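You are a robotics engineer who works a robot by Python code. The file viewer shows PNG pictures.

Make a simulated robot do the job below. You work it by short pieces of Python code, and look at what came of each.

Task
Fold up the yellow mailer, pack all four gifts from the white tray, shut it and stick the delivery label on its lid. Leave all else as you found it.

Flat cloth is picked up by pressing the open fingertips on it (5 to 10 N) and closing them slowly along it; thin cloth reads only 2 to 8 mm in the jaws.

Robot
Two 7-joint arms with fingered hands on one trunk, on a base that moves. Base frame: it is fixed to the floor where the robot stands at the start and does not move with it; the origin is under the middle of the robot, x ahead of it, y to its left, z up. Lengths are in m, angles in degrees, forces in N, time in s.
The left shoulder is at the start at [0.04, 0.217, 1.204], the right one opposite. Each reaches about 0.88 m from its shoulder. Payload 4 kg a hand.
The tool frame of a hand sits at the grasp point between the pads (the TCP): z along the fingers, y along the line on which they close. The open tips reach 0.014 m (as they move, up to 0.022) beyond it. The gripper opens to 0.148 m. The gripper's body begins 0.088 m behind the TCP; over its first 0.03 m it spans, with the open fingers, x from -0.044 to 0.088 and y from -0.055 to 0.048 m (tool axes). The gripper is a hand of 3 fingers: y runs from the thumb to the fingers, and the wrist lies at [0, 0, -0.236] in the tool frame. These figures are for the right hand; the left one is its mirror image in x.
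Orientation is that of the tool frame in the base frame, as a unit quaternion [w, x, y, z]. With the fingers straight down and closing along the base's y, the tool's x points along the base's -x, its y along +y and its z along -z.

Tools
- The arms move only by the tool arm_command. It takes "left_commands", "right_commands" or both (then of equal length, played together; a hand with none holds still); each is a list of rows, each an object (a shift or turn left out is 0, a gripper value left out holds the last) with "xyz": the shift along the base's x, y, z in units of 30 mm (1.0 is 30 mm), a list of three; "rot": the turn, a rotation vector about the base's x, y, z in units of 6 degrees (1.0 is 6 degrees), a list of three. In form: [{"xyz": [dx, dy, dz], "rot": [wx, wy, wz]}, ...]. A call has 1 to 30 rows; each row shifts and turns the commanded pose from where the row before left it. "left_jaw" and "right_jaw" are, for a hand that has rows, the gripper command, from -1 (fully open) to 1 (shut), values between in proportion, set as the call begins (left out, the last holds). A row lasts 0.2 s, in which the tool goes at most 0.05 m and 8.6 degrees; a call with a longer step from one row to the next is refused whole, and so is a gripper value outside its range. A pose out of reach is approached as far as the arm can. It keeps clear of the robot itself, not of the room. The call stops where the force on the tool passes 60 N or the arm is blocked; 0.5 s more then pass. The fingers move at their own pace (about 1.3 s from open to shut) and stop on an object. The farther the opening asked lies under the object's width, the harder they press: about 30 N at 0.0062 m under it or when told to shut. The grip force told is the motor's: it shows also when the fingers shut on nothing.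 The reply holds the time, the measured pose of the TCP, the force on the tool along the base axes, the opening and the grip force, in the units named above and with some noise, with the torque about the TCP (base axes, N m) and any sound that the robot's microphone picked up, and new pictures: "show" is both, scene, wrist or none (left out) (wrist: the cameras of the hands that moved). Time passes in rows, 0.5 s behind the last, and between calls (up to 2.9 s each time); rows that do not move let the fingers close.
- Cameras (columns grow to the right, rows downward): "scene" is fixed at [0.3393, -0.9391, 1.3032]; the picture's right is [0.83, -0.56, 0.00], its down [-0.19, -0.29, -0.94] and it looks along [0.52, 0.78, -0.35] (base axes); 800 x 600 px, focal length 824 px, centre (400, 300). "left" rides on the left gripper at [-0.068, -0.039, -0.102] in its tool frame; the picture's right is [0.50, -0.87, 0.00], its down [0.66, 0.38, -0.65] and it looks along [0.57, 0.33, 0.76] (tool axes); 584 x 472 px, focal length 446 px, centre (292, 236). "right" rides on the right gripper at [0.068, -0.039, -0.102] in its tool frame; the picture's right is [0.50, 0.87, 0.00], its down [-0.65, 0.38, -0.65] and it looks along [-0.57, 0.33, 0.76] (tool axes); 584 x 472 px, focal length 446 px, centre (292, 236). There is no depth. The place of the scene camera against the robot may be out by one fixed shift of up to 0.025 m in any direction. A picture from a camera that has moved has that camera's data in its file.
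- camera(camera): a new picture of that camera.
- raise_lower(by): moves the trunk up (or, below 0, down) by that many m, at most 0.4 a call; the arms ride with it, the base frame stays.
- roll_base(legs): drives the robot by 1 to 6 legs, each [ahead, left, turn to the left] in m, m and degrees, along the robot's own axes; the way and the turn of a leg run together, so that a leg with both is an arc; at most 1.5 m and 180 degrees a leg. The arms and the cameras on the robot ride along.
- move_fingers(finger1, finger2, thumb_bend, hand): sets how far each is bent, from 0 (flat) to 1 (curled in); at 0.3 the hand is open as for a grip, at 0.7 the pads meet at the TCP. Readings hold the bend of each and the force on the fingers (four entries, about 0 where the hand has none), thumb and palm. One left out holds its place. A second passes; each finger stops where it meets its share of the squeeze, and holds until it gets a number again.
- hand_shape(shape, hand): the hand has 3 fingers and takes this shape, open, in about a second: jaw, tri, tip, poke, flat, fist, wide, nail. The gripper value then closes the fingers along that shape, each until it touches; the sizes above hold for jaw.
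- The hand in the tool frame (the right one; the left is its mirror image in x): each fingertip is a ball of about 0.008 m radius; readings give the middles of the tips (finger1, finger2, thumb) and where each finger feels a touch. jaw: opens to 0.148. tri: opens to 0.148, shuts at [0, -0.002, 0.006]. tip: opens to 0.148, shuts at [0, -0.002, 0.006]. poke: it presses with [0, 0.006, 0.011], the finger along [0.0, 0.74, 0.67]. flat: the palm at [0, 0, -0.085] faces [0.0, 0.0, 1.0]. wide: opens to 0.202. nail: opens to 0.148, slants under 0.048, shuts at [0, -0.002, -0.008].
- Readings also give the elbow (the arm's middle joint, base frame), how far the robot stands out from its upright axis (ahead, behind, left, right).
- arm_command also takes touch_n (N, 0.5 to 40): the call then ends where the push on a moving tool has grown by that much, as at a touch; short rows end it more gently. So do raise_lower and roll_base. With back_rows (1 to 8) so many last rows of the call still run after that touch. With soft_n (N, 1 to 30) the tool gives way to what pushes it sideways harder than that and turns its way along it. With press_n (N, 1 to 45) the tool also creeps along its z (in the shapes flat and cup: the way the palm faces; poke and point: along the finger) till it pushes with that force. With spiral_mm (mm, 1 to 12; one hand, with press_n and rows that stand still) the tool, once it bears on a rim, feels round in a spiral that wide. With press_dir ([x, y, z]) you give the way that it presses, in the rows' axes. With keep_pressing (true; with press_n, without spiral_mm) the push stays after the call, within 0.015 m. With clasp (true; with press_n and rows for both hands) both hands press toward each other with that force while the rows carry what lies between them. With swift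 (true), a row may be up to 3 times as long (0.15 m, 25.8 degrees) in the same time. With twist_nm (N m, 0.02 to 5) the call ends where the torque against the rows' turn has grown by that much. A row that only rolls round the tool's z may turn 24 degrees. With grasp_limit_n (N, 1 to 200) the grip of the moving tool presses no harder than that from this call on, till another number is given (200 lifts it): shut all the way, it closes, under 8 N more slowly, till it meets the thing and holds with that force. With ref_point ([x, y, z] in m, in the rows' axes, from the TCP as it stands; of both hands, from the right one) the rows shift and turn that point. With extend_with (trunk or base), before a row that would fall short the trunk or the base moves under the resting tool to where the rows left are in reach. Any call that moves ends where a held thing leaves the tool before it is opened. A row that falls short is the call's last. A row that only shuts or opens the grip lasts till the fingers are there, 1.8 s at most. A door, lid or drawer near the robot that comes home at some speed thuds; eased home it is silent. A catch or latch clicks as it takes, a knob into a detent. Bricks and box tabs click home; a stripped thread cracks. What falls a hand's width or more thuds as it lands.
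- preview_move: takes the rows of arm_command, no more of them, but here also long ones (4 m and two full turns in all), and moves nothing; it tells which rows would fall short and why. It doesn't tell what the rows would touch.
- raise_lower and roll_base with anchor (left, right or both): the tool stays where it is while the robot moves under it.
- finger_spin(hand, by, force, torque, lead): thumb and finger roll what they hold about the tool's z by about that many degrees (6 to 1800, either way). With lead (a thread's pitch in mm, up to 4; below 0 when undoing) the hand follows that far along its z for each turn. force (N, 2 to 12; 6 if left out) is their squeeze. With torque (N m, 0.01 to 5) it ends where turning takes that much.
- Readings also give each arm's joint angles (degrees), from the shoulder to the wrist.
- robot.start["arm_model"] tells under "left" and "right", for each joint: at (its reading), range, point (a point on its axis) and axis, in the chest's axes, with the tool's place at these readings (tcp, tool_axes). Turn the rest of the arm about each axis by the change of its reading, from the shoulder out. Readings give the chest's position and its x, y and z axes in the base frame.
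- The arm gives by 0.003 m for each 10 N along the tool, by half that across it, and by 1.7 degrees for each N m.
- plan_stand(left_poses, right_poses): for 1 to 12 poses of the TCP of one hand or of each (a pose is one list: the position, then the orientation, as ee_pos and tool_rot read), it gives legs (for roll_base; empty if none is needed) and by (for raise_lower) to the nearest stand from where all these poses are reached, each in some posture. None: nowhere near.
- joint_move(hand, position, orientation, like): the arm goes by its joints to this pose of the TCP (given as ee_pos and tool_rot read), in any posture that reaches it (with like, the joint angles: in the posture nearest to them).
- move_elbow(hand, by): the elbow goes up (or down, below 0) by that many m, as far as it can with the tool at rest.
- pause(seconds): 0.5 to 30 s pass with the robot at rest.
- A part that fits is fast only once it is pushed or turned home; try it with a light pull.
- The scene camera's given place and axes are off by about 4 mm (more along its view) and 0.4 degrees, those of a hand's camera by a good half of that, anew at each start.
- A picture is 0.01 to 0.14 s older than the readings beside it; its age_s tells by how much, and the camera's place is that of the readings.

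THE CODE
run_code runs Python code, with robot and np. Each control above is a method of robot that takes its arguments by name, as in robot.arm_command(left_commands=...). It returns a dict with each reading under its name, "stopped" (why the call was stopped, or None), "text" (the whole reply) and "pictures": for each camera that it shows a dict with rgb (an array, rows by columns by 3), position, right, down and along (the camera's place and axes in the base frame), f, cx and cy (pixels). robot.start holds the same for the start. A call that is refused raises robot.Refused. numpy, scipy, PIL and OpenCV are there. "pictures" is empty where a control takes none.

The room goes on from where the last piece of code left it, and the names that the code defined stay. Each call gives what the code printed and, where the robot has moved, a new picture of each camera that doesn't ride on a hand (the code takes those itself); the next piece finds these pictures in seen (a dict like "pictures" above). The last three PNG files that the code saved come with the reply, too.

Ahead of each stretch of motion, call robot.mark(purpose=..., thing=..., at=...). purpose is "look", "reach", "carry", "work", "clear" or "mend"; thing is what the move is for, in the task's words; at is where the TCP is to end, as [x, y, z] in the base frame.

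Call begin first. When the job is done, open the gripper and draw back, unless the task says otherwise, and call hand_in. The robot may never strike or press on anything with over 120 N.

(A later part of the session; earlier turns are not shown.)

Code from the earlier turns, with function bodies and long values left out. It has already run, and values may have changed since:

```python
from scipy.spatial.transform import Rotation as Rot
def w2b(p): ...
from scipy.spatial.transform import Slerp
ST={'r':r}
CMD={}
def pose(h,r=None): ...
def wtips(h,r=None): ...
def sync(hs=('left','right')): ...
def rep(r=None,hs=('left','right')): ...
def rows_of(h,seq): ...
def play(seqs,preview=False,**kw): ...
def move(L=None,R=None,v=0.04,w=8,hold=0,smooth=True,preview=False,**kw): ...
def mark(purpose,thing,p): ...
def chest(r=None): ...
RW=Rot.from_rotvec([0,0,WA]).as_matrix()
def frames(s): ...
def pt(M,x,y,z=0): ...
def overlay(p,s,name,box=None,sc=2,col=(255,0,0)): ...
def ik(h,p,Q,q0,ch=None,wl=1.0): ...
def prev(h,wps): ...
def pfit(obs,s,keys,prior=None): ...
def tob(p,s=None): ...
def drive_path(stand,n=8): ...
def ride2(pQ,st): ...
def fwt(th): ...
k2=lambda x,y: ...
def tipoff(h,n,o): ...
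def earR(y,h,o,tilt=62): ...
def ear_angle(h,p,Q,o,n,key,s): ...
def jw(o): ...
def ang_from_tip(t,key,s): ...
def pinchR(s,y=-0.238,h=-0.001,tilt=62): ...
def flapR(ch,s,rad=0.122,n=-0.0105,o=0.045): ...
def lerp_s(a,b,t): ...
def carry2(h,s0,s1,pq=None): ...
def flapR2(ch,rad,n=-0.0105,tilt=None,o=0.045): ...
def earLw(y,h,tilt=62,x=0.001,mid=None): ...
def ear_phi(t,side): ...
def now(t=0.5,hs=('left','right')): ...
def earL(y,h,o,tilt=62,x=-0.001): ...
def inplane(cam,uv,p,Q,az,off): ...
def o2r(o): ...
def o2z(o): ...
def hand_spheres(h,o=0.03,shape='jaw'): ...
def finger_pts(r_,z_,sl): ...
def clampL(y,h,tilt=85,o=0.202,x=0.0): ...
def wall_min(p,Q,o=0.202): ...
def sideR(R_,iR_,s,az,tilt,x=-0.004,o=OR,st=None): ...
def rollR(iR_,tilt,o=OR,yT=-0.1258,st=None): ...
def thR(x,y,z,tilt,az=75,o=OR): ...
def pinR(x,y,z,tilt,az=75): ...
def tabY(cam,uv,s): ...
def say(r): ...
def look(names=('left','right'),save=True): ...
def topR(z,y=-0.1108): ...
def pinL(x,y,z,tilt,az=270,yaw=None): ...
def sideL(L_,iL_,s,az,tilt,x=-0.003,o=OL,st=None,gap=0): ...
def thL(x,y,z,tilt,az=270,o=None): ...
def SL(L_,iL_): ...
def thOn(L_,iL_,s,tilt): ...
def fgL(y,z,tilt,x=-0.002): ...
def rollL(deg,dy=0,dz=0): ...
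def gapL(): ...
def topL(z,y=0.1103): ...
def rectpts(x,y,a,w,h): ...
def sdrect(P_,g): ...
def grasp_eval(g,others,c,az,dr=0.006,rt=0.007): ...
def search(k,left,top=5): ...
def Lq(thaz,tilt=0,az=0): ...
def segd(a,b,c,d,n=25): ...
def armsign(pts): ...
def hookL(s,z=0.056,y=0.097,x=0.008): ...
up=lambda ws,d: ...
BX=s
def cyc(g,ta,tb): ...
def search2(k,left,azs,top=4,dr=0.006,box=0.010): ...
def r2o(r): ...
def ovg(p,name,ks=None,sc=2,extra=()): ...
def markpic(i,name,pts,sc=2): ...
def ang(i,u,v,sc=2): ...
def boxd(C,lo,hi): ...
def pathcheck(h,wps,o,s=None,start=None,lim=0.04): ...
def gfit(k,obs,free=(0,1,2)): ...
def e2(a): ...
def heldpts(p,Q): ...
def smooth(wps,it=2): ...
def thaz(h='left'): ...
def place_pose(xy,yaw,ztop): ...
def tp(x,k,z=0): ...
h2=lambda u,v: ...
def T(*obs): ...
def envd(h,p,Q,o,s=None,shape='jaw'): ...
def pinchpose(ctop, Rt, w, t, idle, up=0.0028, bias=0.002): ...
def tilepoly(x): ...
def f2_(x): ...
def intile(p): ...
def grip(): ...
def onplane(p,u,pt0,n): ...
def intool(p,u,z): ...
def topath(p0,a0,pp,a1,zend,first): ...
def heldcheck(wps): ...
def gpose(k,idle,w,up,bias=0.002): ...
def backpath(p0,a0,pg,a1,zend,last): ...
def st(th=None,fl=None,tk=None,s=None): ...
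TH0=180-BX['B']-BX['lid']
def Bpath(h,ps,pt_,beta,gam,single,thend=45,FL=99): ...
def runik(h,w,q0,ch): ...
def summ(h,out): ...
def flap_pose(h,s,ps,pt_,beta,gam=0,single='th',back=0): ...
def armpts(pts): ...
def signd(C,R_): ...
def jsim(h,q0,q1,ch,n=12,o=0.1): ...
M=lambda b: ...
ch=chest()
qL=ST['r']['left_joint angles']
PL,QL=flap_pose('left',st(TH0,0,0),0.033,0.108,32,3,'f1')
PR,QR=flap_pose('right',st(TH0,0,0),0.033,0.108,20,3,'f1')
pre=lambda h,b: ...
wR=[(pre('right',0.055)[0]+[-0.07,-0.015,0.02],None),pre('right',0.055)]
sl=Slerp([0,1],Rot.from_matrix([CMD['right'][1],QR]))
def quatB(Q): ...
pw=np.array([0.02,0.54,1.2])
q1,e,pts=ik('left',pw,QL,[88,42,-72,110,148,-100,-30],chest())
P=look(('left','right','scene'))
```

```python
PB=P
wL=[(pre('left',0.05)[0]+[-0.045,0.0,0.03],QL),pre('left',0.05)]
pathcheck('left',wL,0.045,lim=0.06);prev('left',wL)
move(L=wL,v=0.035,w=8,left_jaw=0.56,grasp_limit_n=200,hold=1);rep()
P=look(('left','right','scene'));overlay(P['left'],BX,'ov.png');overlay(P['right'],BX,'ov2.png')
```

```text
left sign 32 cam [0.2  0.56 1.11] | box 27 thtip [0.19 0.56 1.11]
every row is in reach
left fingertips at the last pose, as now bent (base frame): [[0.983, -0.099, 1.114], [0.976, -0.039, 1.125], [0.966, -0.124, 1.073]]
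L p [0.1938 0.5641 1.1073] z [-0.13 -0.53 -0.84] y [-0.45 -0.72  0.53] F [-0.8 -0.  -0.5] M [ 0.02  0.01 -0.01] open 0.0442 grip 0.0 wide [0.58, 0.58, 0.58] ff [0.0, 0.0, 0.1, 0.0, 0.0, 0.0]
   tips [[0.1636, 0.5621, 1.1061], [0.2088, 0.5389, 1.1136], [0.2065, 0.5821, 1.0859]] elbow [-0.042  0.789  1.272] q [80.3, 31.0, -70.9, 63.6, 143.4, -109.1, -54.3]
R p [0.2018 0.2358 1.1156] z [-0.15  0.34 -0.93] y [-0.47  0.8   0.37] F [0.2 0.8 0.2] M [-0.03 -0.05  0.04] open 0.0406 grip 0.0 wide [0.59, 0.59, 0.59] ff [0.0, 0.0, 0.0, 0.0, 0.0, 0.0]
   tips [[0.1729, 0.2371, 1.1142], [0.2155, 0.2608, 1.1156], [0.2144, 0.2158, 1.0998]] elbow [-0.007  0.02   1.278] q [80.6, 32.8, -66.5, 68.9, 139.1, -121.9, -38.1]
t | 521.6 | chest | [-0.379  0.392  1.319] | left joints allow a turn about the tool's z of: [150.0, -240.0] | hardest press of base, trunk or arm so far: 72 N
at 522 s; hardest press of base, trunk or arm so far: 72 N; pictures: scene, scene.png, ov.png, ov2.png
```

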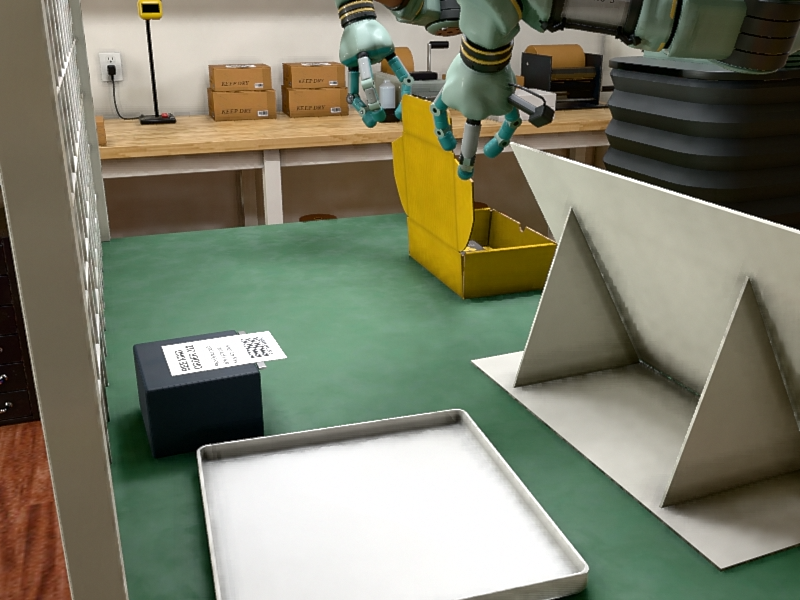

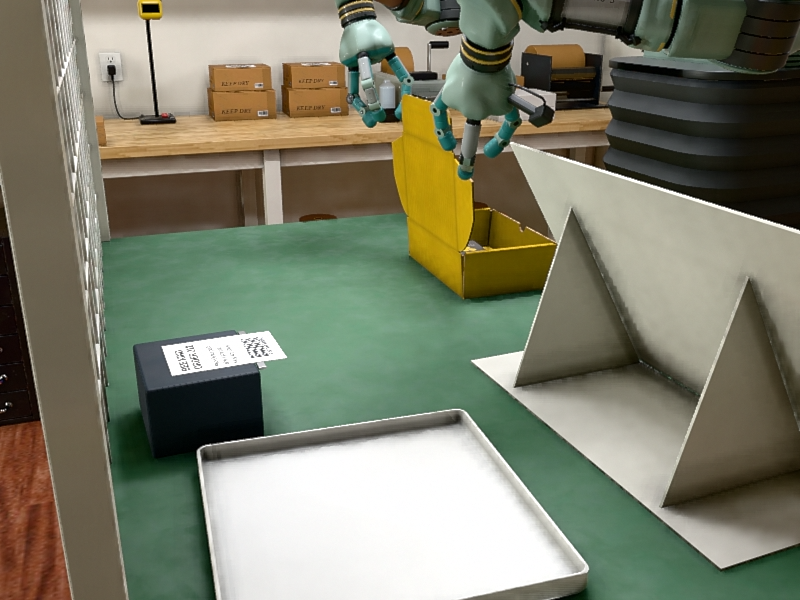

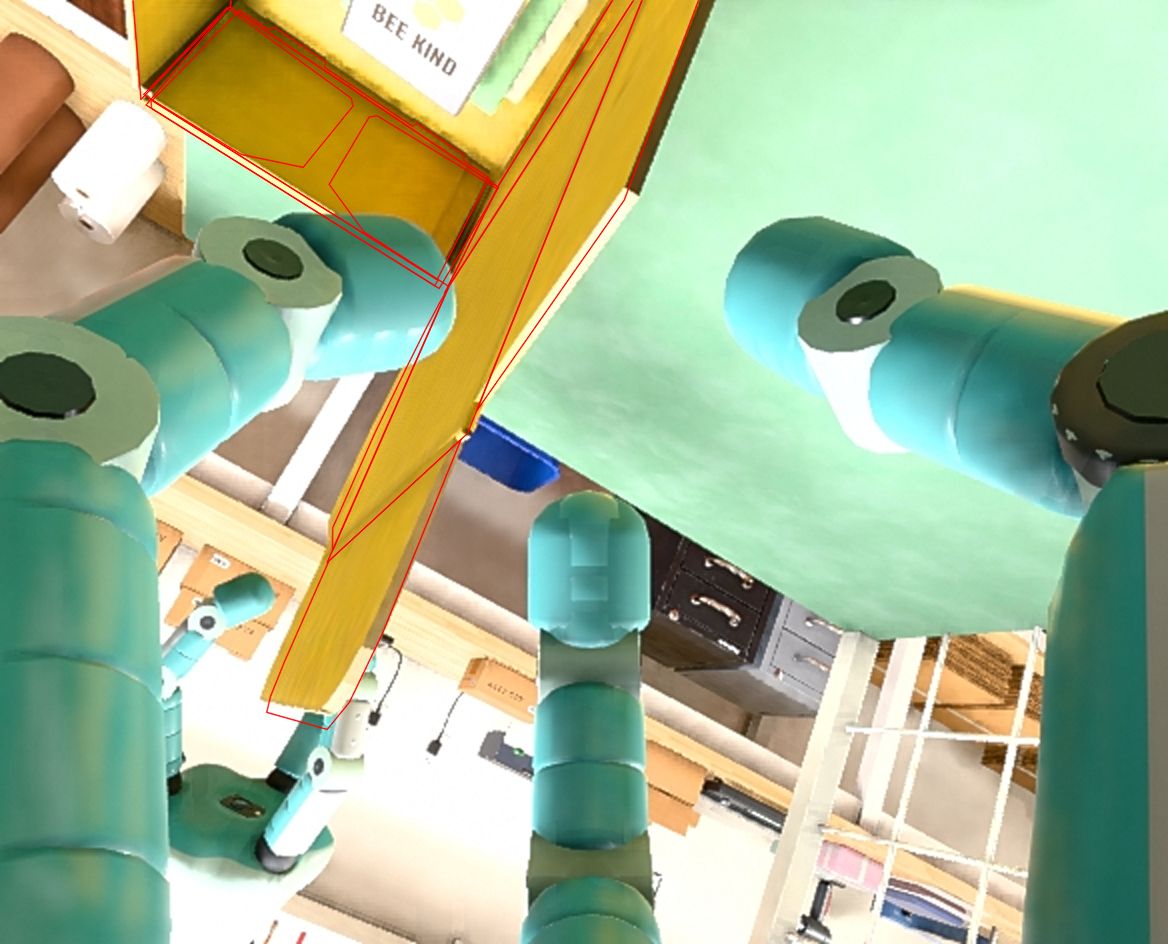

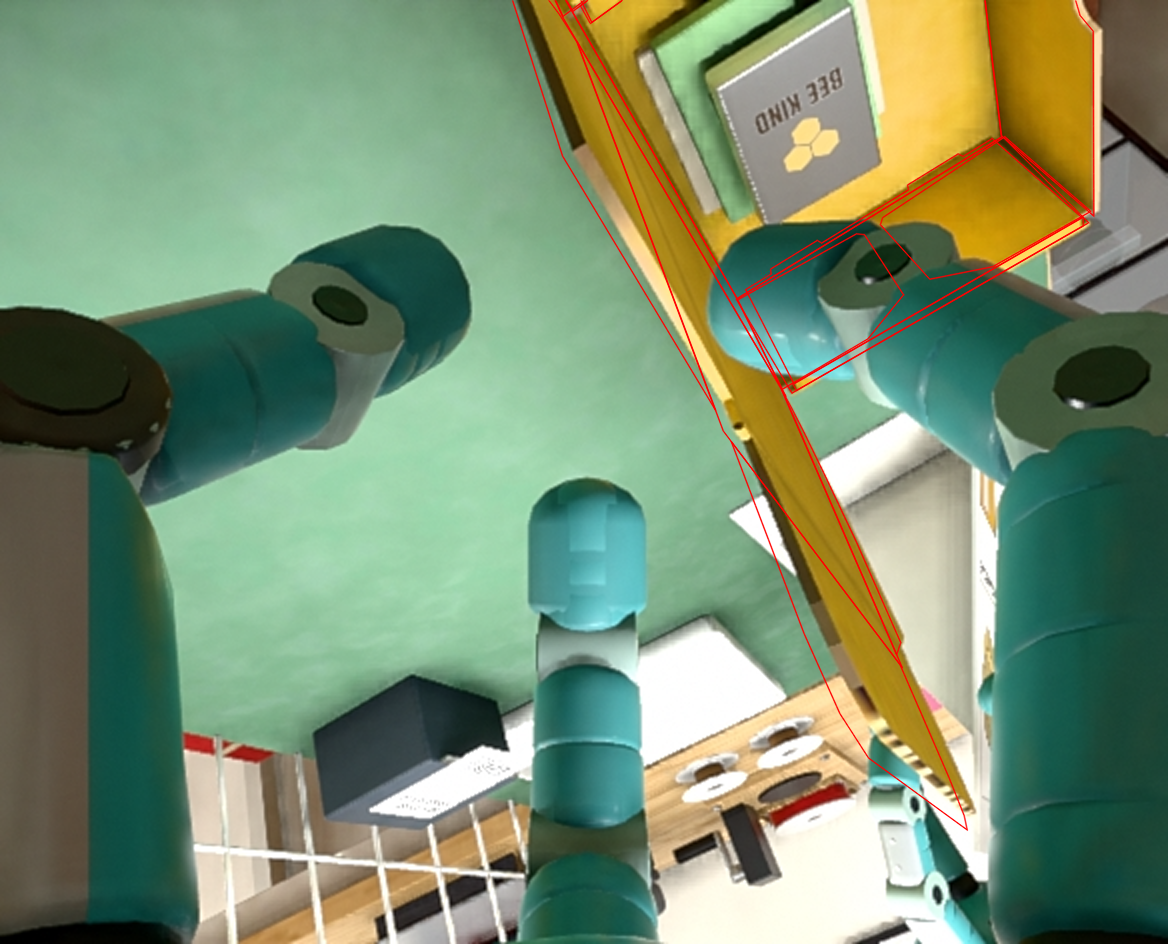

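```python
PC=P
BX['x']-=0.002;BX['yaw']-=0.4;BX['z']=0.881
FP=dict(left=(0.033,0.107,32,3,'f1'),right=(0.033,0.107,20,3,'f1'))
fp=lambda h,th,fl,back=0:flap_pose(h,st(th,fl,0),*FP[h],back=back)
for h in FP: pathcheck(h,[fp(h,TH0,0)],0.042)
mark('reach','dust flaps of the mailer',fp('right',TH0,0)[0])
move(L=[fp('left',TH0,0,0.025),fp('left',TH0,0)],R=[fp('right',TH0,0,0.028),fp('right',TH0,0)],v=0.018);rep()
P=look(('left','right','scene'))
```

```text
left sign 32 cam [0.19 0.56 1.1 ] | box 9 f2tip [0.19 0.54 1.06]
right box 9 f2tip [0.19 0.25 1.06]
L p [0.1883 0.5385 1.062 ] z [-0.13 -0.53 -0.84] y [-0.45 -0.72  0.53] F [ 0.3 -0.4  0.6] M [0.01 0.01 0.01] open 0.0443 grip 0.0 wide [0.58, 0.58, 0.58] ff [0.0, 0.0, 0.0, 0.0, 0.1, 0.0]
   tips [[0.158, 0.5368, 1.0607], [0.2031, 0.5132, 1.0682], [0.2011, 0.5565, 1.0407]] elbow [-0.042  0.778  1.245] q [75.3, 28.8, -70.2, 64.9, 137.3, -103.8, -56.4]
R p [0.1892 0.2519 1.0623] z [-0.15  0.34 -0.93] y [-0.47  0.8   0.37] F [ 0.  -0.1 -0.8] M [-0.    0.02  0.02] open 0.0406 grip 0.0 wide [0.59, 0.59, 0.59] ff [0.0, 0.0, 0.0, 0.2, 0.0, 0.1]
   tips [[0.1603, 0.2532, 1.0609], [0.2028, 0.2769, 1.0623], [0.2018, 0.232, 1.0465]] elbow [-0.013  0.021  1.245] q [73.9, 32.3, -65.3, 73.1, 131.5, -115.7, -39.5]
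t | 523.8 | chest | [-0.379  0.392  1.319] | left joints allow a turn about the tool's z of: [150.0, -250.0] | right joints allow a turn about the tool's z of: [250.0, -160.0] | hardest press of base, trunk or arm so far: 72 N
at 524 s; hardest press of base, trunk or arm so far: 72 N; pictures: scene, left.png, right.png, scene.png
```

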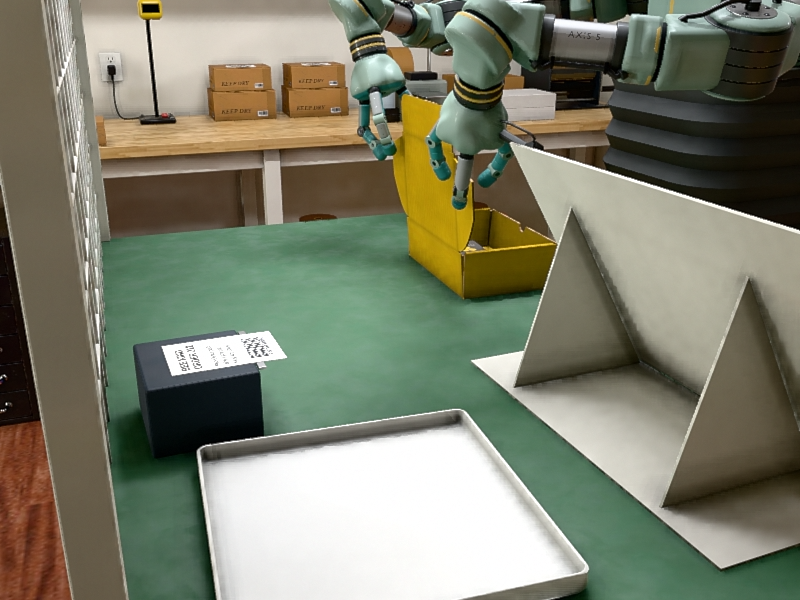

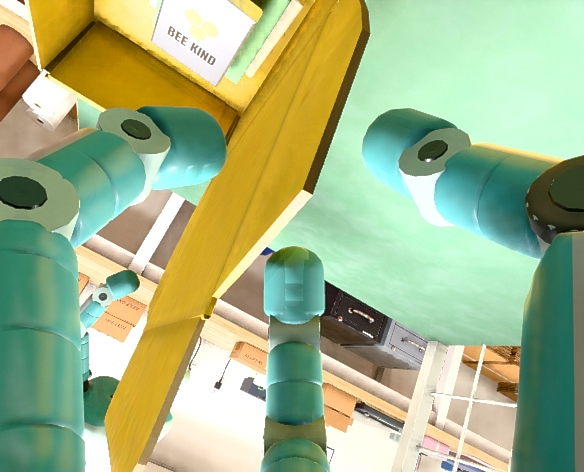

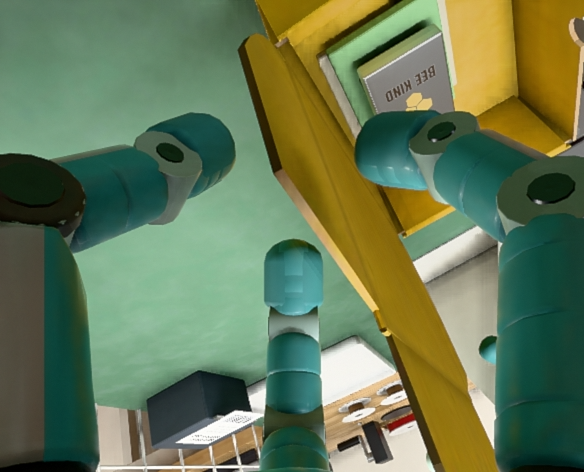

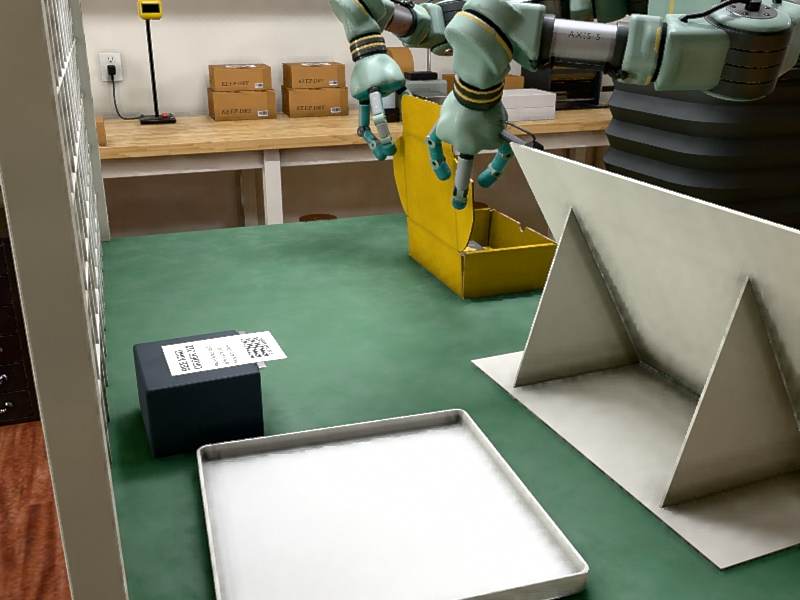

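```python
PD=P
mark('work','dust flaps of the mailer',CMD['right'][0])
play({h:[CMD[h]]*5 for h in FP},left_jaw=1,right_jaw=1);rep()
P=look(('left','right','scene'))
```

```text
L p [0.1881 0.5382 1.0621] z [-0.13 -0.53 -0.83] y [-0.45 -0.72  0.53] F [ 0.9 -1.2  0.3] M [-0.04 -0.07  0.04] open 0.0006 grip 30.2 wide [0.69, 0.71, 0.71] ff [27.2, 0.0, 0.1, 0.1, 0.0, 0.1]
   tips [[0.1786, 0.5356, 1.0588], [0.1907, 0.5314, 1.0598], [0.1897, 0.54, 1.0548]] elbow [-0.04   0.779  1.244] q [75.3, 29.0, -70.2, 65.2, 137.2, -103.6, -56.3]
R p [0.1892 0.2522 1.062 ] z [-0.15  0.34 -0.93] y [-0.47  0.8   0.37] F [ 0.5  0.9 -0.2] M [ 0.01  0.   -0.01] open 0.0028 grip 5.6 wide [0.68, 0.71, 0.69] ff [6.0, 0.1, 0.1, 0.0, 0.1, 0.1]
   tips [[0.1768, 0.2544, 1.0581], [0.1922, 0.2593, 1.0593], [0.192, 0.2476, 1.0547]] elbow [-0.013  0.021  1.245] q [73.9, 32.3, -65.2, 73.2, 131.5, -115.6, -39.5]
t | 527.3 | chest | [-0.378  0.392  1.319] | left_mean force: [0.08, 0.4, -0.06] | left_touch: [[-0.0041, 0.0023, 0.0064], -, -] | right_mean force: [0.02, -0.32, 0.06] | right_touch: [[0.0052, 0.0028, 0.0045], -, -] | left joints allow a turn about the tool's z of: [150.0, -250.0] | right joints allow a turn about the tool's z of: [250.0, -160.0] | hardest press of base, trunk or arm so far: 72 N
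at 527 s; hardest press of base, trunk or arm so far: 72 N; pictures: scene, left.png, right.png, scene.png
```

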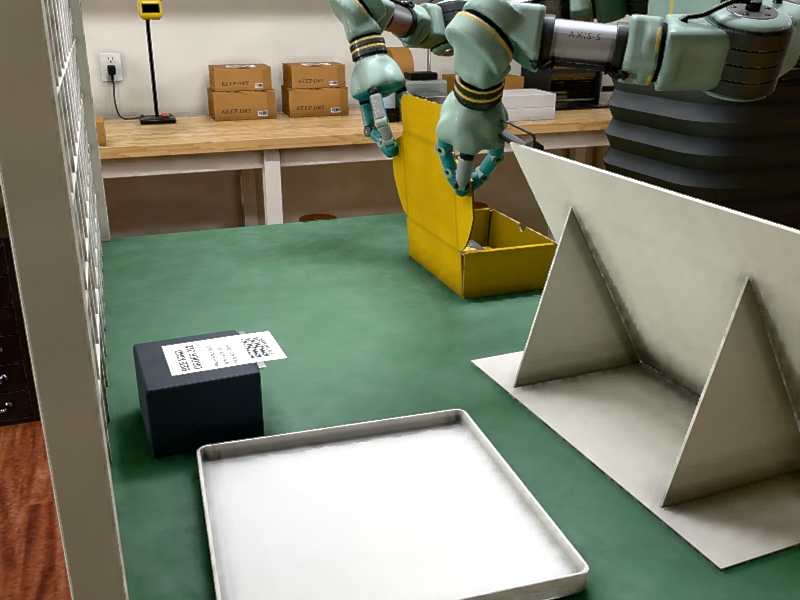

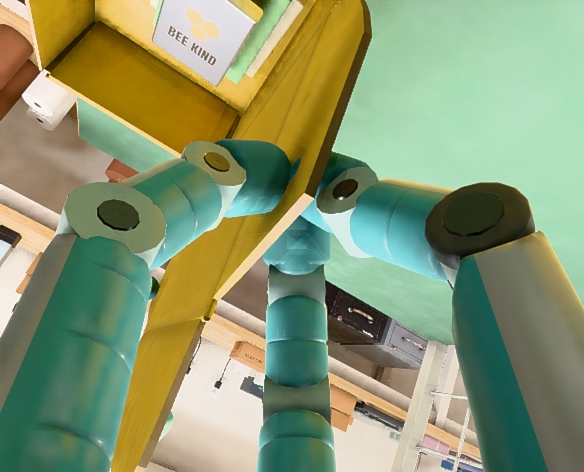

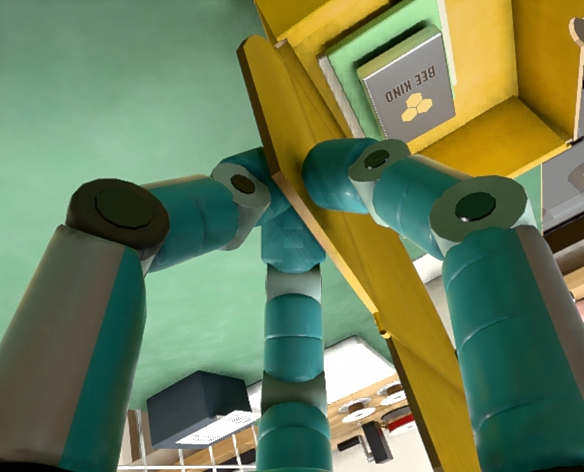

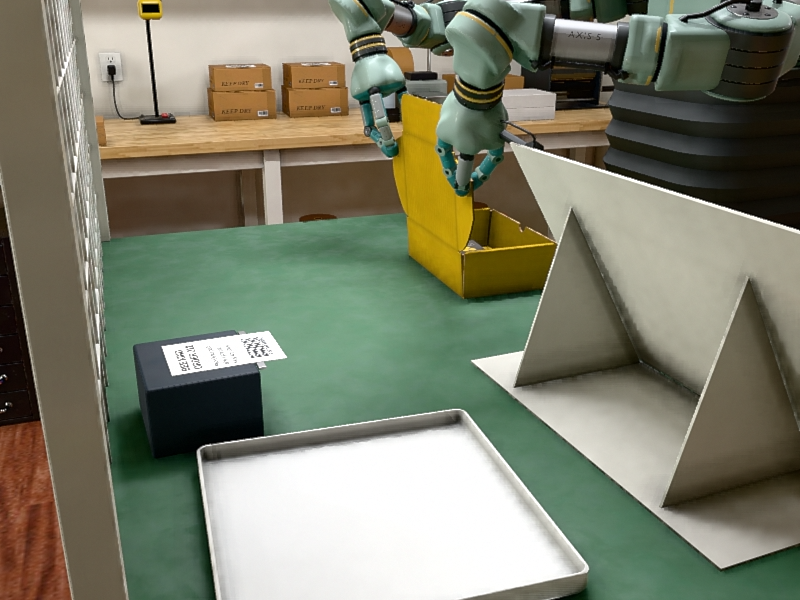

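```python
play({'right':[CMD['right']]*4},right_jaw=1,grasp_limit_n=200);rep()
```

```text
L p [0.1878 0.5386 1.0625] z [-0.13 -0.53 -0.83] y [-0.45 -0.72  0.53] F [ 0.7 -2.5 -0.5] M [-0.03 -0.03  0.04] open 0.0006 grip 30.1 wide [0.69, 0.71, 0.71] ff [27.2, 0.0, 0.1, 0.0, 0.0, 0.0]
   tips [[0.1783, 0.536, 1.0592], [0.1904, 0.5318, 1.0602], [0.1894, 0.5404, 1.0552]] elbow [-0.043  0.78   1.247] q [75.3, 29.0, -70.2, 65.3, 137.2, -103.6, -56.3]
R p [0.1888 0.2529 1.0626] z [-0.15  0.34 -0.93] y [-0.47  0.8   0.37] F [-0.1  1.6  0. ] M [ 0.02 -0.05 -0.02] open 0.0028 grip 20.9 wide [0.69, 0.71, 0.71] ff [18.1, 0.0, 0.1, 0.0, 0.0, 0.1]
   tips [[0.178, 0.2546, 1.0596], [0.1906, 0.2601, 1.0588], [0.1912, 0.2502, 1.0555]] elbow [-0.013  0.021  1.245] q [73.9, 32.3, -65.2, 73.2, 131.4, -115.6, -39.5]
t | 528.2 | chest | [-0.378  0.392  1.319] | left_mean force: [0.39, 1.41, 0.1] | left_touch: [[-0.0039, 0.0019, 0.0058], -, -] | right_mean force: [-0.33, -1.41, 0.2] | right_touch: [[0.0051, 0.0033, 0.0052], -, -] | right joints allow a turn about the tool's z of: [250.0, -160.0] | hardest press of base, trunk or arm so far: 72 N
at 528 s; hardest press of base, trunk or arm so far: 72 N; pictures: scene
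```

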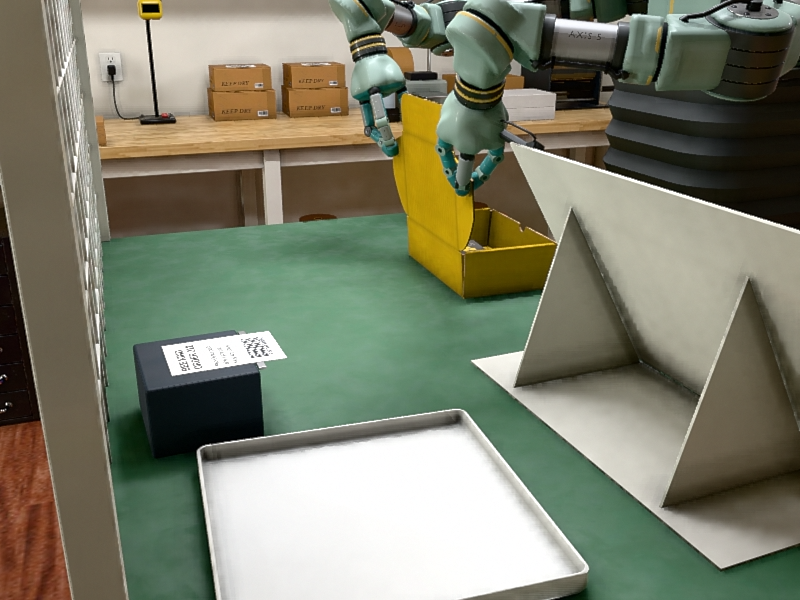

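```python
mark('work','dust flaps of the mailer',fp('right',TH0,98)[0])
move(L=[fp('left',TH0,f) for f in np.linspace(0,45,7)[1:]],R=[fp('right',TH0,f) for f in np.linspace(0,45,7)[1:]],w=6);rep()
P=look(('left','right','scene'));s=st(TH0,45,0)
overlay(P['left'],s,'ov.png');overlay(P['right'],s,'ov2.png');overlay(P['scene'],s,'ov3.png',(340,60,600,320),4)
```

```text
L p [0.1615 0.5332 1.0643] z [ 0.25 -0.41 -0.87] y [ 0.2  -0.86  0.47] F [-0.2  4.4 -0.7] M [ 0.02  0.   -0.03] open 0.0006 grip 29.5 wide [0.69, 0.72, 0.7] ff [29.5, 0.1, 0.0, 0.1, 0.0, 0.1]
   tips [[0.1558, 0.5255, 1.0598], [0.1678, 0.5304, 1.0612], [0.1612, 0.5362, 1.0572]] elbow [-0.087  0.845  1.257] q [75.9, 41.5, -78.0, 102.1, 102.9, -77.3, 3.2]
R p [0.1621 0.258  1.0636] z [ 0.11  0.28 -0.95] y [0.25 0.92 0.3 ] F [ 0.9 -3.6  0.5] M [ 0.01 -0.02  0.01] open 0.0028 grip 29.7 wide [0.7, 0.72, 0.7] ff [27.2, 0.1, 0.0, 0.0, 37.2, 0.0]
   tips [[0.1531, 0.2644, 1.0597], [0.1668, 0.2605, 1.0604], [0.1616, 0.2539, 1.0568]] elbow [-0.037 -0.026  1.256] q [74.7, 41.1, -72.3, 99.3, 112.4, -98.2, 13.9]
t | 530.6 | chest | [-0.381  0.392  1.323] | left_touch: [[-0.0046, 0.0024, 0.0061], -, -] | right_touch: [[0.0042, 0.0015, 0.0043], -, [0.0011, -0.0026, 0.0043]] | left joints allow a turn about the tool's z of: [180.0, -170.0] | right joints allow a turn about the tool's z of: [170.0, -210.0] | hardest press of base, trunk or arm so far: 72 N
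at 531 s; hardest press of base, trunk or arm so far: 72 N; pictures: scene, ov.png, ov2.png, ov3.png
```

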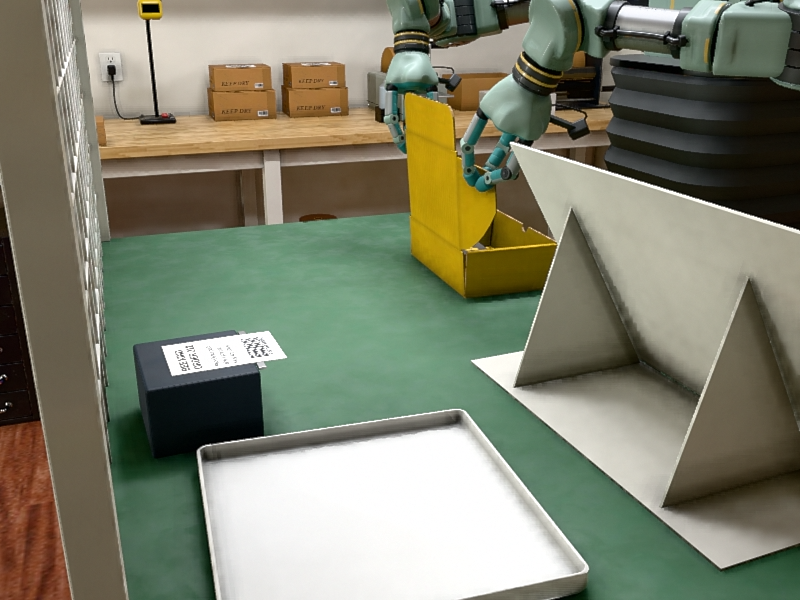

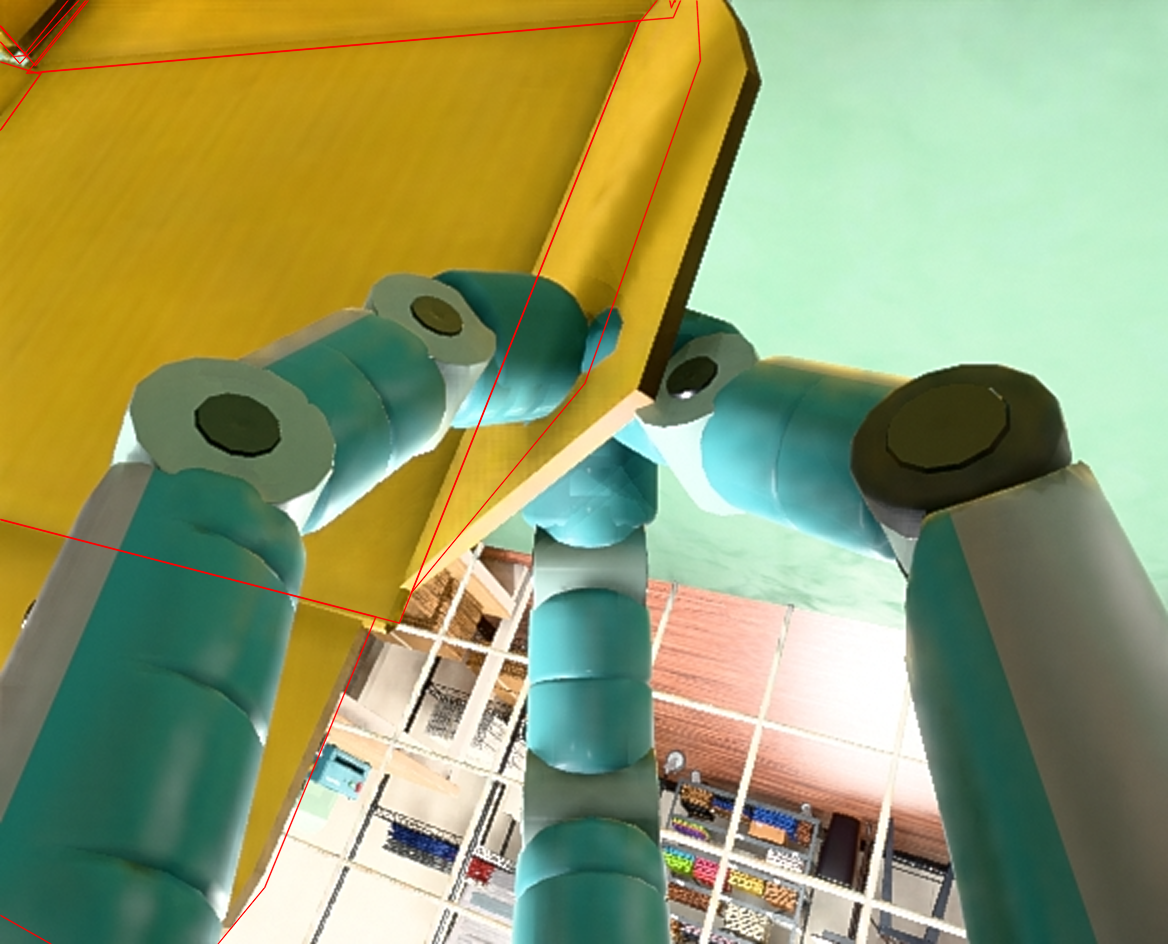

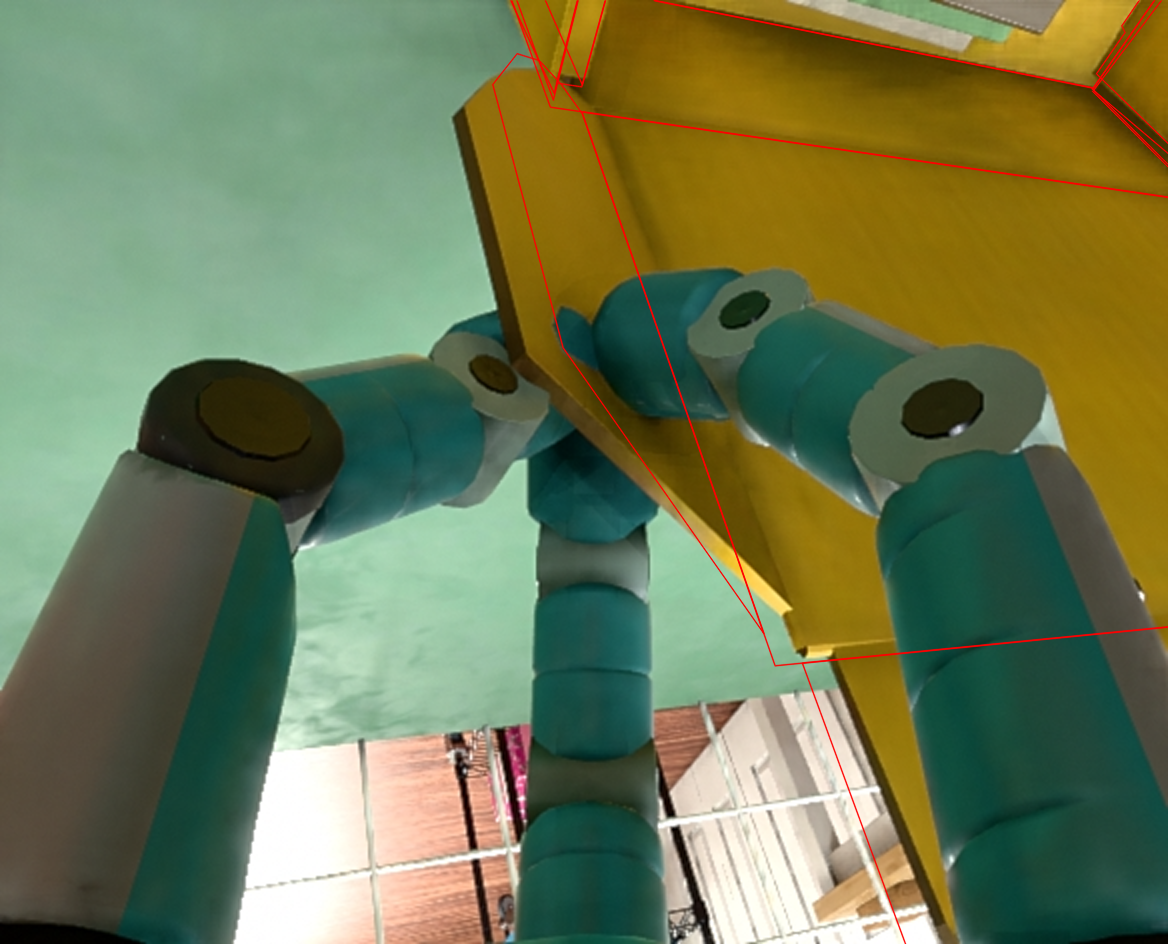

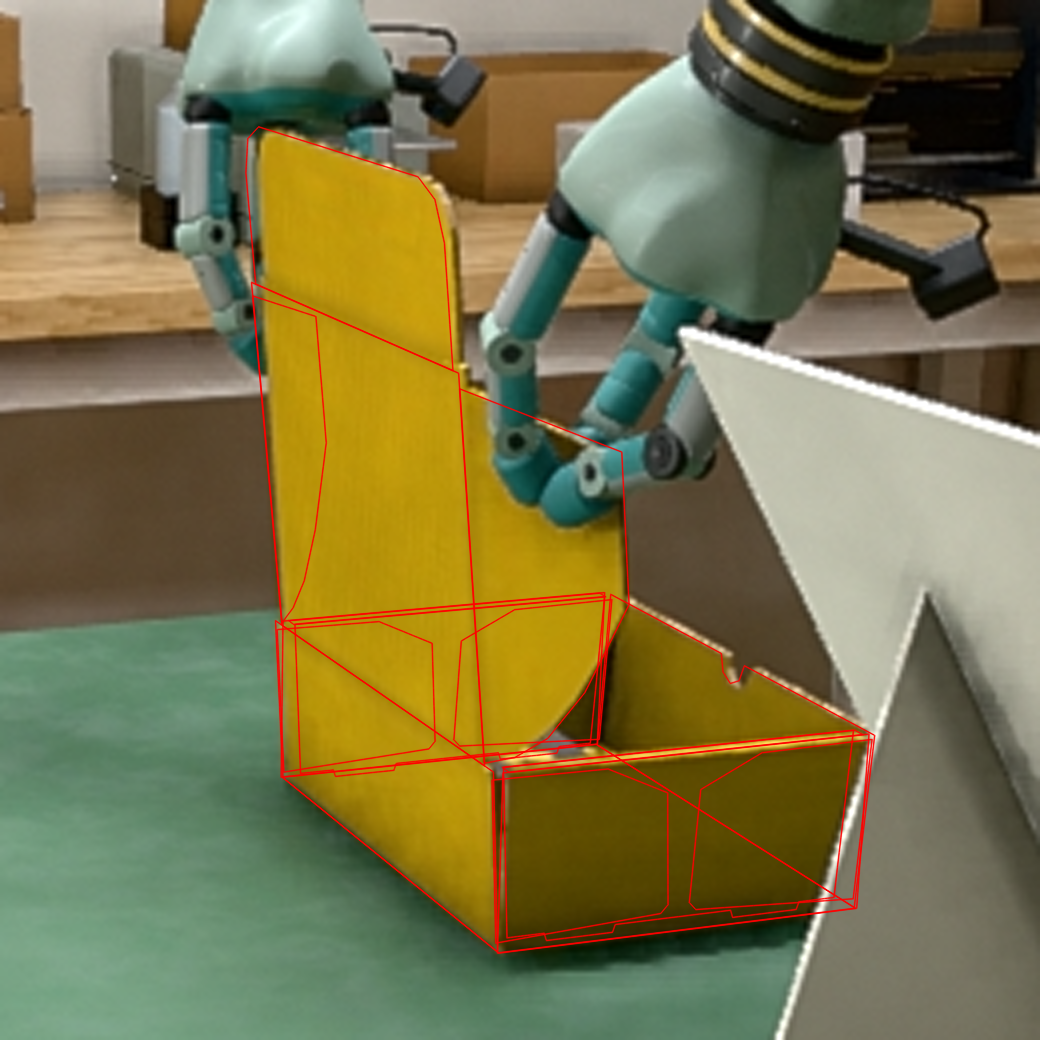

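```python
PE=P
h2=lambda u:((u[0]+.5)/2-.5,(u[1]+.5)/2-.5)
obs=[(P['left'],'dL',0.058,-0.116,h2((645,396))),(P['left'],'dL',0.058,-0.063,h2((752,75))),(P['left'],'lid',0.1435,0.106,h2((392,628))),(P['left'],'lid',0,-0.106,h2((40,68))),
(P['right'],'dR',0.058,0.116,h2((522,362))),(P['right'],'dR',0.058,0.063,h2((461,118))),(P['right'],'lid',0.1435,-0.106,h2((803,650))),(P['right'],'lid',0,-0.106,h2((590,112)))]
sf=pfit(obs,st(TH0,40,0),['x','y','yaw','lid','dL','dR','z']);print(sf)
for h,k in(('left','dL'),('right','dR')):
    T_=wtips(h);Mi=np.linalg.inv(frames(sf)[k]);print(h,[pt(Mi,*t).round(4) for t in T_])
obs0=[(PD['left'],'dL',0.058,-0.116,(307,191)),(PD['left'],'lid',0.1435,0.106,(207,317)),(PD['right'],'dR',0.058,0.116,(280,172)),(PD['right'],'dR',0.058,0.063,(243,44)),(PD['right'],'lid',0.1435,-0.106,(383,332))]
s0=pfit(obs0,st(TH0,0,0),['x','y','yaw','lid','z']);print(s0)
```

```text
res [-0.1 -1.2  0.1  1.4  0.4 -1.6  0.1  1.4 -0.1  0.6 -0.3 -3.8  0.3  4.9  1.3 -0.5]
{'x': 0.094, 'y': 0.3969, 'yaw': 0.0173, 'B': 86.8777, 'F': 87, 'lid': -1.1417, 'eFR': 90, 'eBR': 90, 'R': 91, 'iR': 180, 'eFL': 90, 'eBL': 90, 'L': 90, 'iL': 180, 'z': 0.8825, 'roll': 0, 'pitch': 0, 'dL': 37.5109, 'dR': 35.2338, 'tuck': 0}
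left [array([ 0.0325, -0.1064,  0.0052]), array([ 0.0292, -0.1087, -0.0072]), array([ 0.0376, -0.1042, -0.0057])]
right [array([0.037 , 0.1061, 0.0065]), array([ 0.0324,  0.1078, -0.0069]), array([ 0.0406,  0.1039, -0.0066])]
res [-0.6  1.5  0.6 -1.7 -0.9 -0.3  1.2  2.1  0.3 -0.6]
{'x': 0.0963, 'y': 0.3967, 'yaw': -0.1609, 'B': 86.8777, 'F': 87, 'lid': -2.1384, 'eFR': 90, 'eBR': 90, 'R': 91, 'iR': 180, 'eFL': 90, 'eBL': 90, 'L': 90, 'iL': 180, 'z': 0.881, 'roll': 0, 'pitch': 0, 'dL': 0, 'dR': 0, 'tuck': 0}
at 531 s; hardest press of base, trunk or arm so far: 72 N; pictures: none, as the robot has not moved
```

```python
now(0.5)
for h in FP: print(h,CMD[h][0].round(4),(pose(h)[0]-CMD[h][0]).round(4),np.degrees(Rot.from_matrix(pose(h)[1]@CMD[h][1].T).as_rotvec()).round(1),'start err',(fp(h,TH0,0)[0]).round(4))
P=look(('left','right','scene'))
```

```text
L p [0.1612 0.5331 1.0645] z [ 0.26 -0.41 -0.87] y [ 0.2  -0.86  0.47] F [-0.4  4.6  0. ] M [-0.01 -0.03 -0.02] open 0.0006 grip 30.1 wide [0.69, 0.72, 0.7] ff [29.6, 0.0, 0.1, 0.0, 0.0, 0.1]
   tips [[0.1555, 0.5253, 1.06], [0.1675, 0.5303, 1.0614], [0.1609, 0.536, 1.0574]] elbow [-0.087  0.845  1.257] q [75.9, 41.5, -78.1, 102.2, 102.9, -77.3, 3.3]
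R p [0.1617 0.2579 1.0638] z [ 0.11  0.28 -0.95] y [0.25 0.92 0.3 ] F [ 0.4 -4.4  0. ] M [-0.05  0.04  0.04] open 0.0028 grip 30.0 wide [0.7, 0.72, 0.71] ff [27.2, 0.0, 0.0, 0.1, 37.2, 0.0]
   tips [[0.1527, 0.2644, 1.0599], [0.1665, 0.2604, 1.0606], [0.1612, 0.2538, 1.057]] elbow [-0.037 -0.026  1.256] q [74.8, 41.1, -72.4, 99.4, 112.4, -98.2, 14.1]
t | 531.1 | chest | [-0.381  0.392  1.323] | left_mean force: [-1.43, -4.53, -0.83] | left_touch: [[-0.0052, 0.0024, 0.0057], -, -] | right_mean force: [1.09, 4.31, -0.23] | right_touch: [[0.0052, 0.0021, 0.0044], -, [0.0011, -0.0032, 0.0047]] | hardest press of base, trunk or arm so far: 72 N
left [0.1613 0.5293 1.064 ] [-0.0001  0.0037  0.0005] [-0.3 -0.1  0. ] start err [0.1879 0.5369 1.0614]
right [0.1623 0.261  1.0645] [-0.0006 -0.003  -0.0007] [-0.1  0.1 -0.4] start err [0.1882 0.2538 1.0619]
at 531 s; hardest press of base, trunk or arm so far: 72 N; pictures: scene, left.png, right.png, scene.png
```

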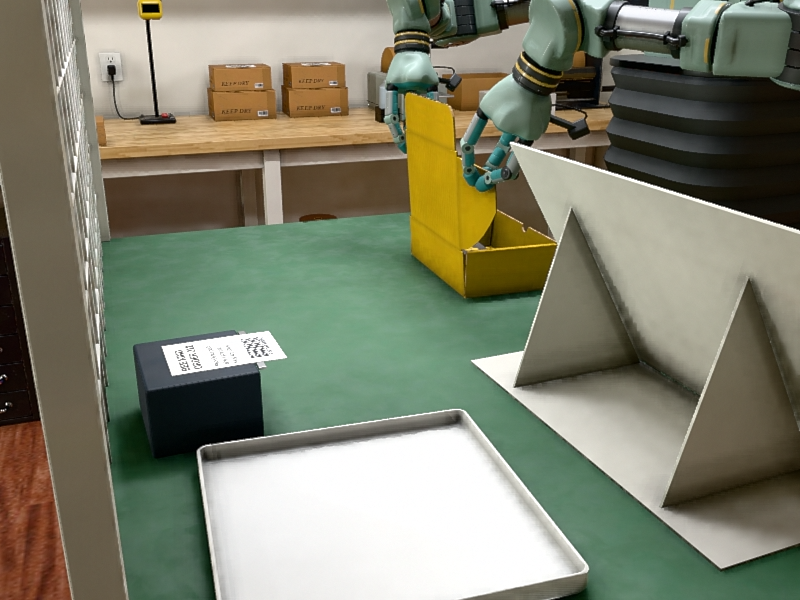

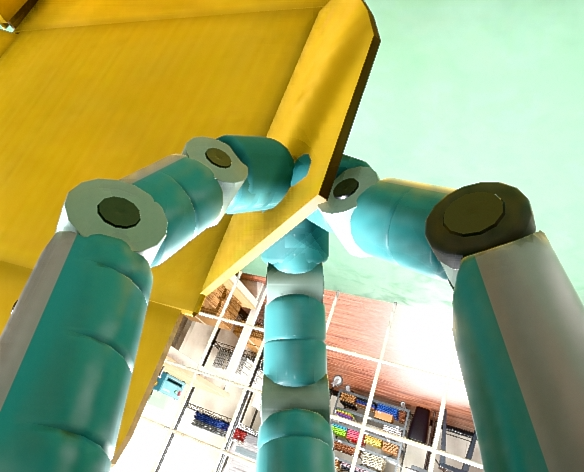

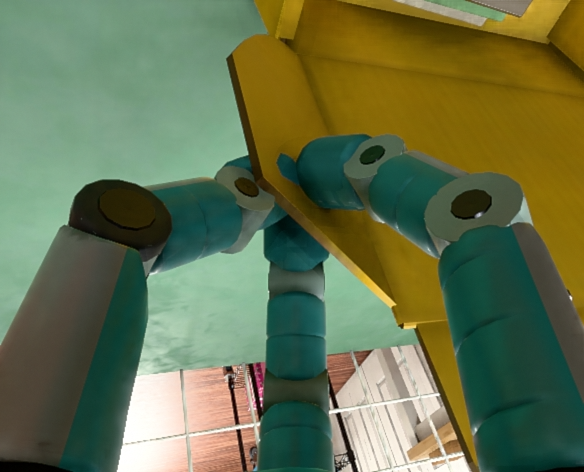

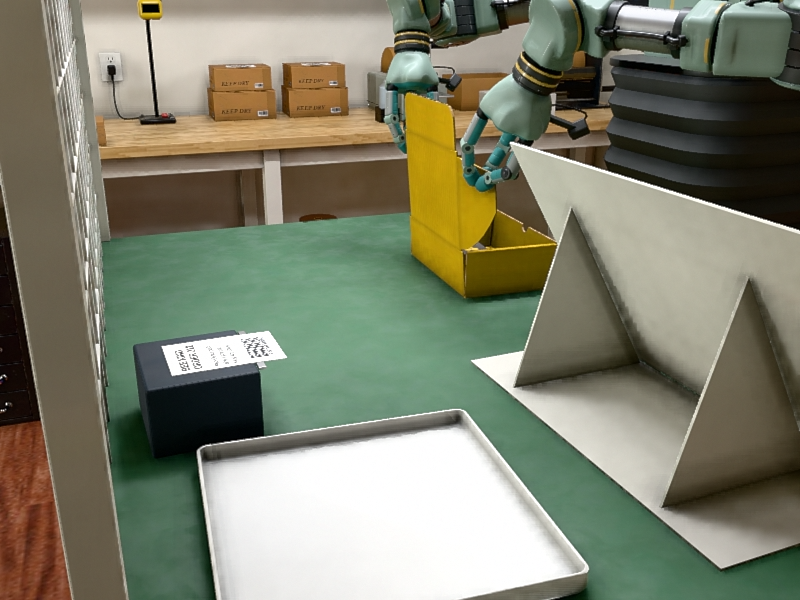

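```python
BX.update(x=0.0945,y=0.3968,yaw=0.0,z=0.882,lid=-1.4);TH0=180-BX['B']-BX['lid']
FP=dict(left=(0.033,0.1065,32,3,'f1'),right=(0.0368,0.106,20,3,'f1'))
OFF=dict(left=np.array([0,-0.0035,0]),right=np.array([0,0.003,0]))
def fp(h,th,fl,lead=4,back=0):
    p,Q=flap_pose(h,st(th,fl,0),*FP[h],back=back);_,Q2=flap_pose(h,st(th,fl+lead,0),*FP[h])
    c=p+Q@[0,0,0.006];return c-Q2@[0,0,0.006]+OFF[h],Q2
for h,f in(('left',37.5),('right',35.2)): print(h,(fp(h,TH0,f,45-f)[0]-CMD[h][0]).round(4))
W2={h:[fp(h,TH0,f,l) for f,l in zip(np.linspace(36.5,98,9)[1:],np.linspace(8.5,1,9)[1:])] for h in FP}
print(robot.preview_move(**{h+'_commands':rows_of(h,W2[h]) for h in FP})['text'][:200])
move(L=W2['left'],R=W2['right'],w=6);rep()
P=look(('left','right','scene'));s=st(TH0,98,0)
overlay(P['left'],s,'ov.png');overlay(P['right'],s,'ov2.png');overlay(P['scene'],s,'ov3.png',(340,60,600,320),4)
```

```text
left [ 0.001  0.001 -0.   ]
right [-0.0003 -0.0012 -0.0004]
every row is in reach
left fingertips at the last pose, as now bent (base frame): [[1.062, -0.035, 1.06], [1.056, -0.047, 1.063], [1.063, -0.048, 1.059]]
right fingertips at the last pose, as now bent
L p [0.1448 0.5009 1.0658] z [ 0.46  0.03 -0.89] y [ 0.82 -0.38  0.42] F [-0.5  3.5 -1.7] M [ 0.06 -0.    0.01] open 0.0005 grip 29.8 wide [0.69, 0.71, 0.71] ff [27.8, 0.1, 0.1, 0.0, 0.1, 0.1]
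   tips [[0.1484, 0.4913, 1.0608], [0.1506, 0.5052, 1.0627], [0.1421, 0.5029, 1.0589]] elbow [-0.029  0.767  1.298] q [86.1, 27.4, -93.8, 114.4, 89.0, -103.6, 97.0]
R p [0.1433 0.2923 1.0642] z [ 0.27 -0.   -0.96] y [0.9  0.36 0.25] F [ 0.5 -2.8 -0.1] M [-0.05  0.02 -0.04] open 0.0028 grip 30.0 wide [0.7, 0.72, 0.71] ff [26.7, 0.1, 0.0, 0.1, 0.0, 0.1]
   tips [[0.1453, 0.3019, 1.0593], [0.1481, 0.2896, 1.0611], [0.1389, 0.2898, 1.0595]] elbow [-0.002  0.025  1.3  ] q [86.1, 32.2, -89.9, 109.5, 103.5, -105.0, 92.5]
t | 533.9 | chest | [-0.381  0.392  1.323] | left_touch: [[-0.005, 0.0018, 0.0058], -, -] | right_touch: [[0.0046, 0.0023, 0.0045], -, -] | left joints allow a turn about the tool's z of: [260.0, -70.0] | right joints allow a turn about the tool's z of: [80.0, -280.0] | hardest press of base, trunk or arm so far: 72 N
at 534 s; hardest press of base, trunk or arm so far: 72 N; pictures: scene, ov.png, ov2.png, ov3.png
```

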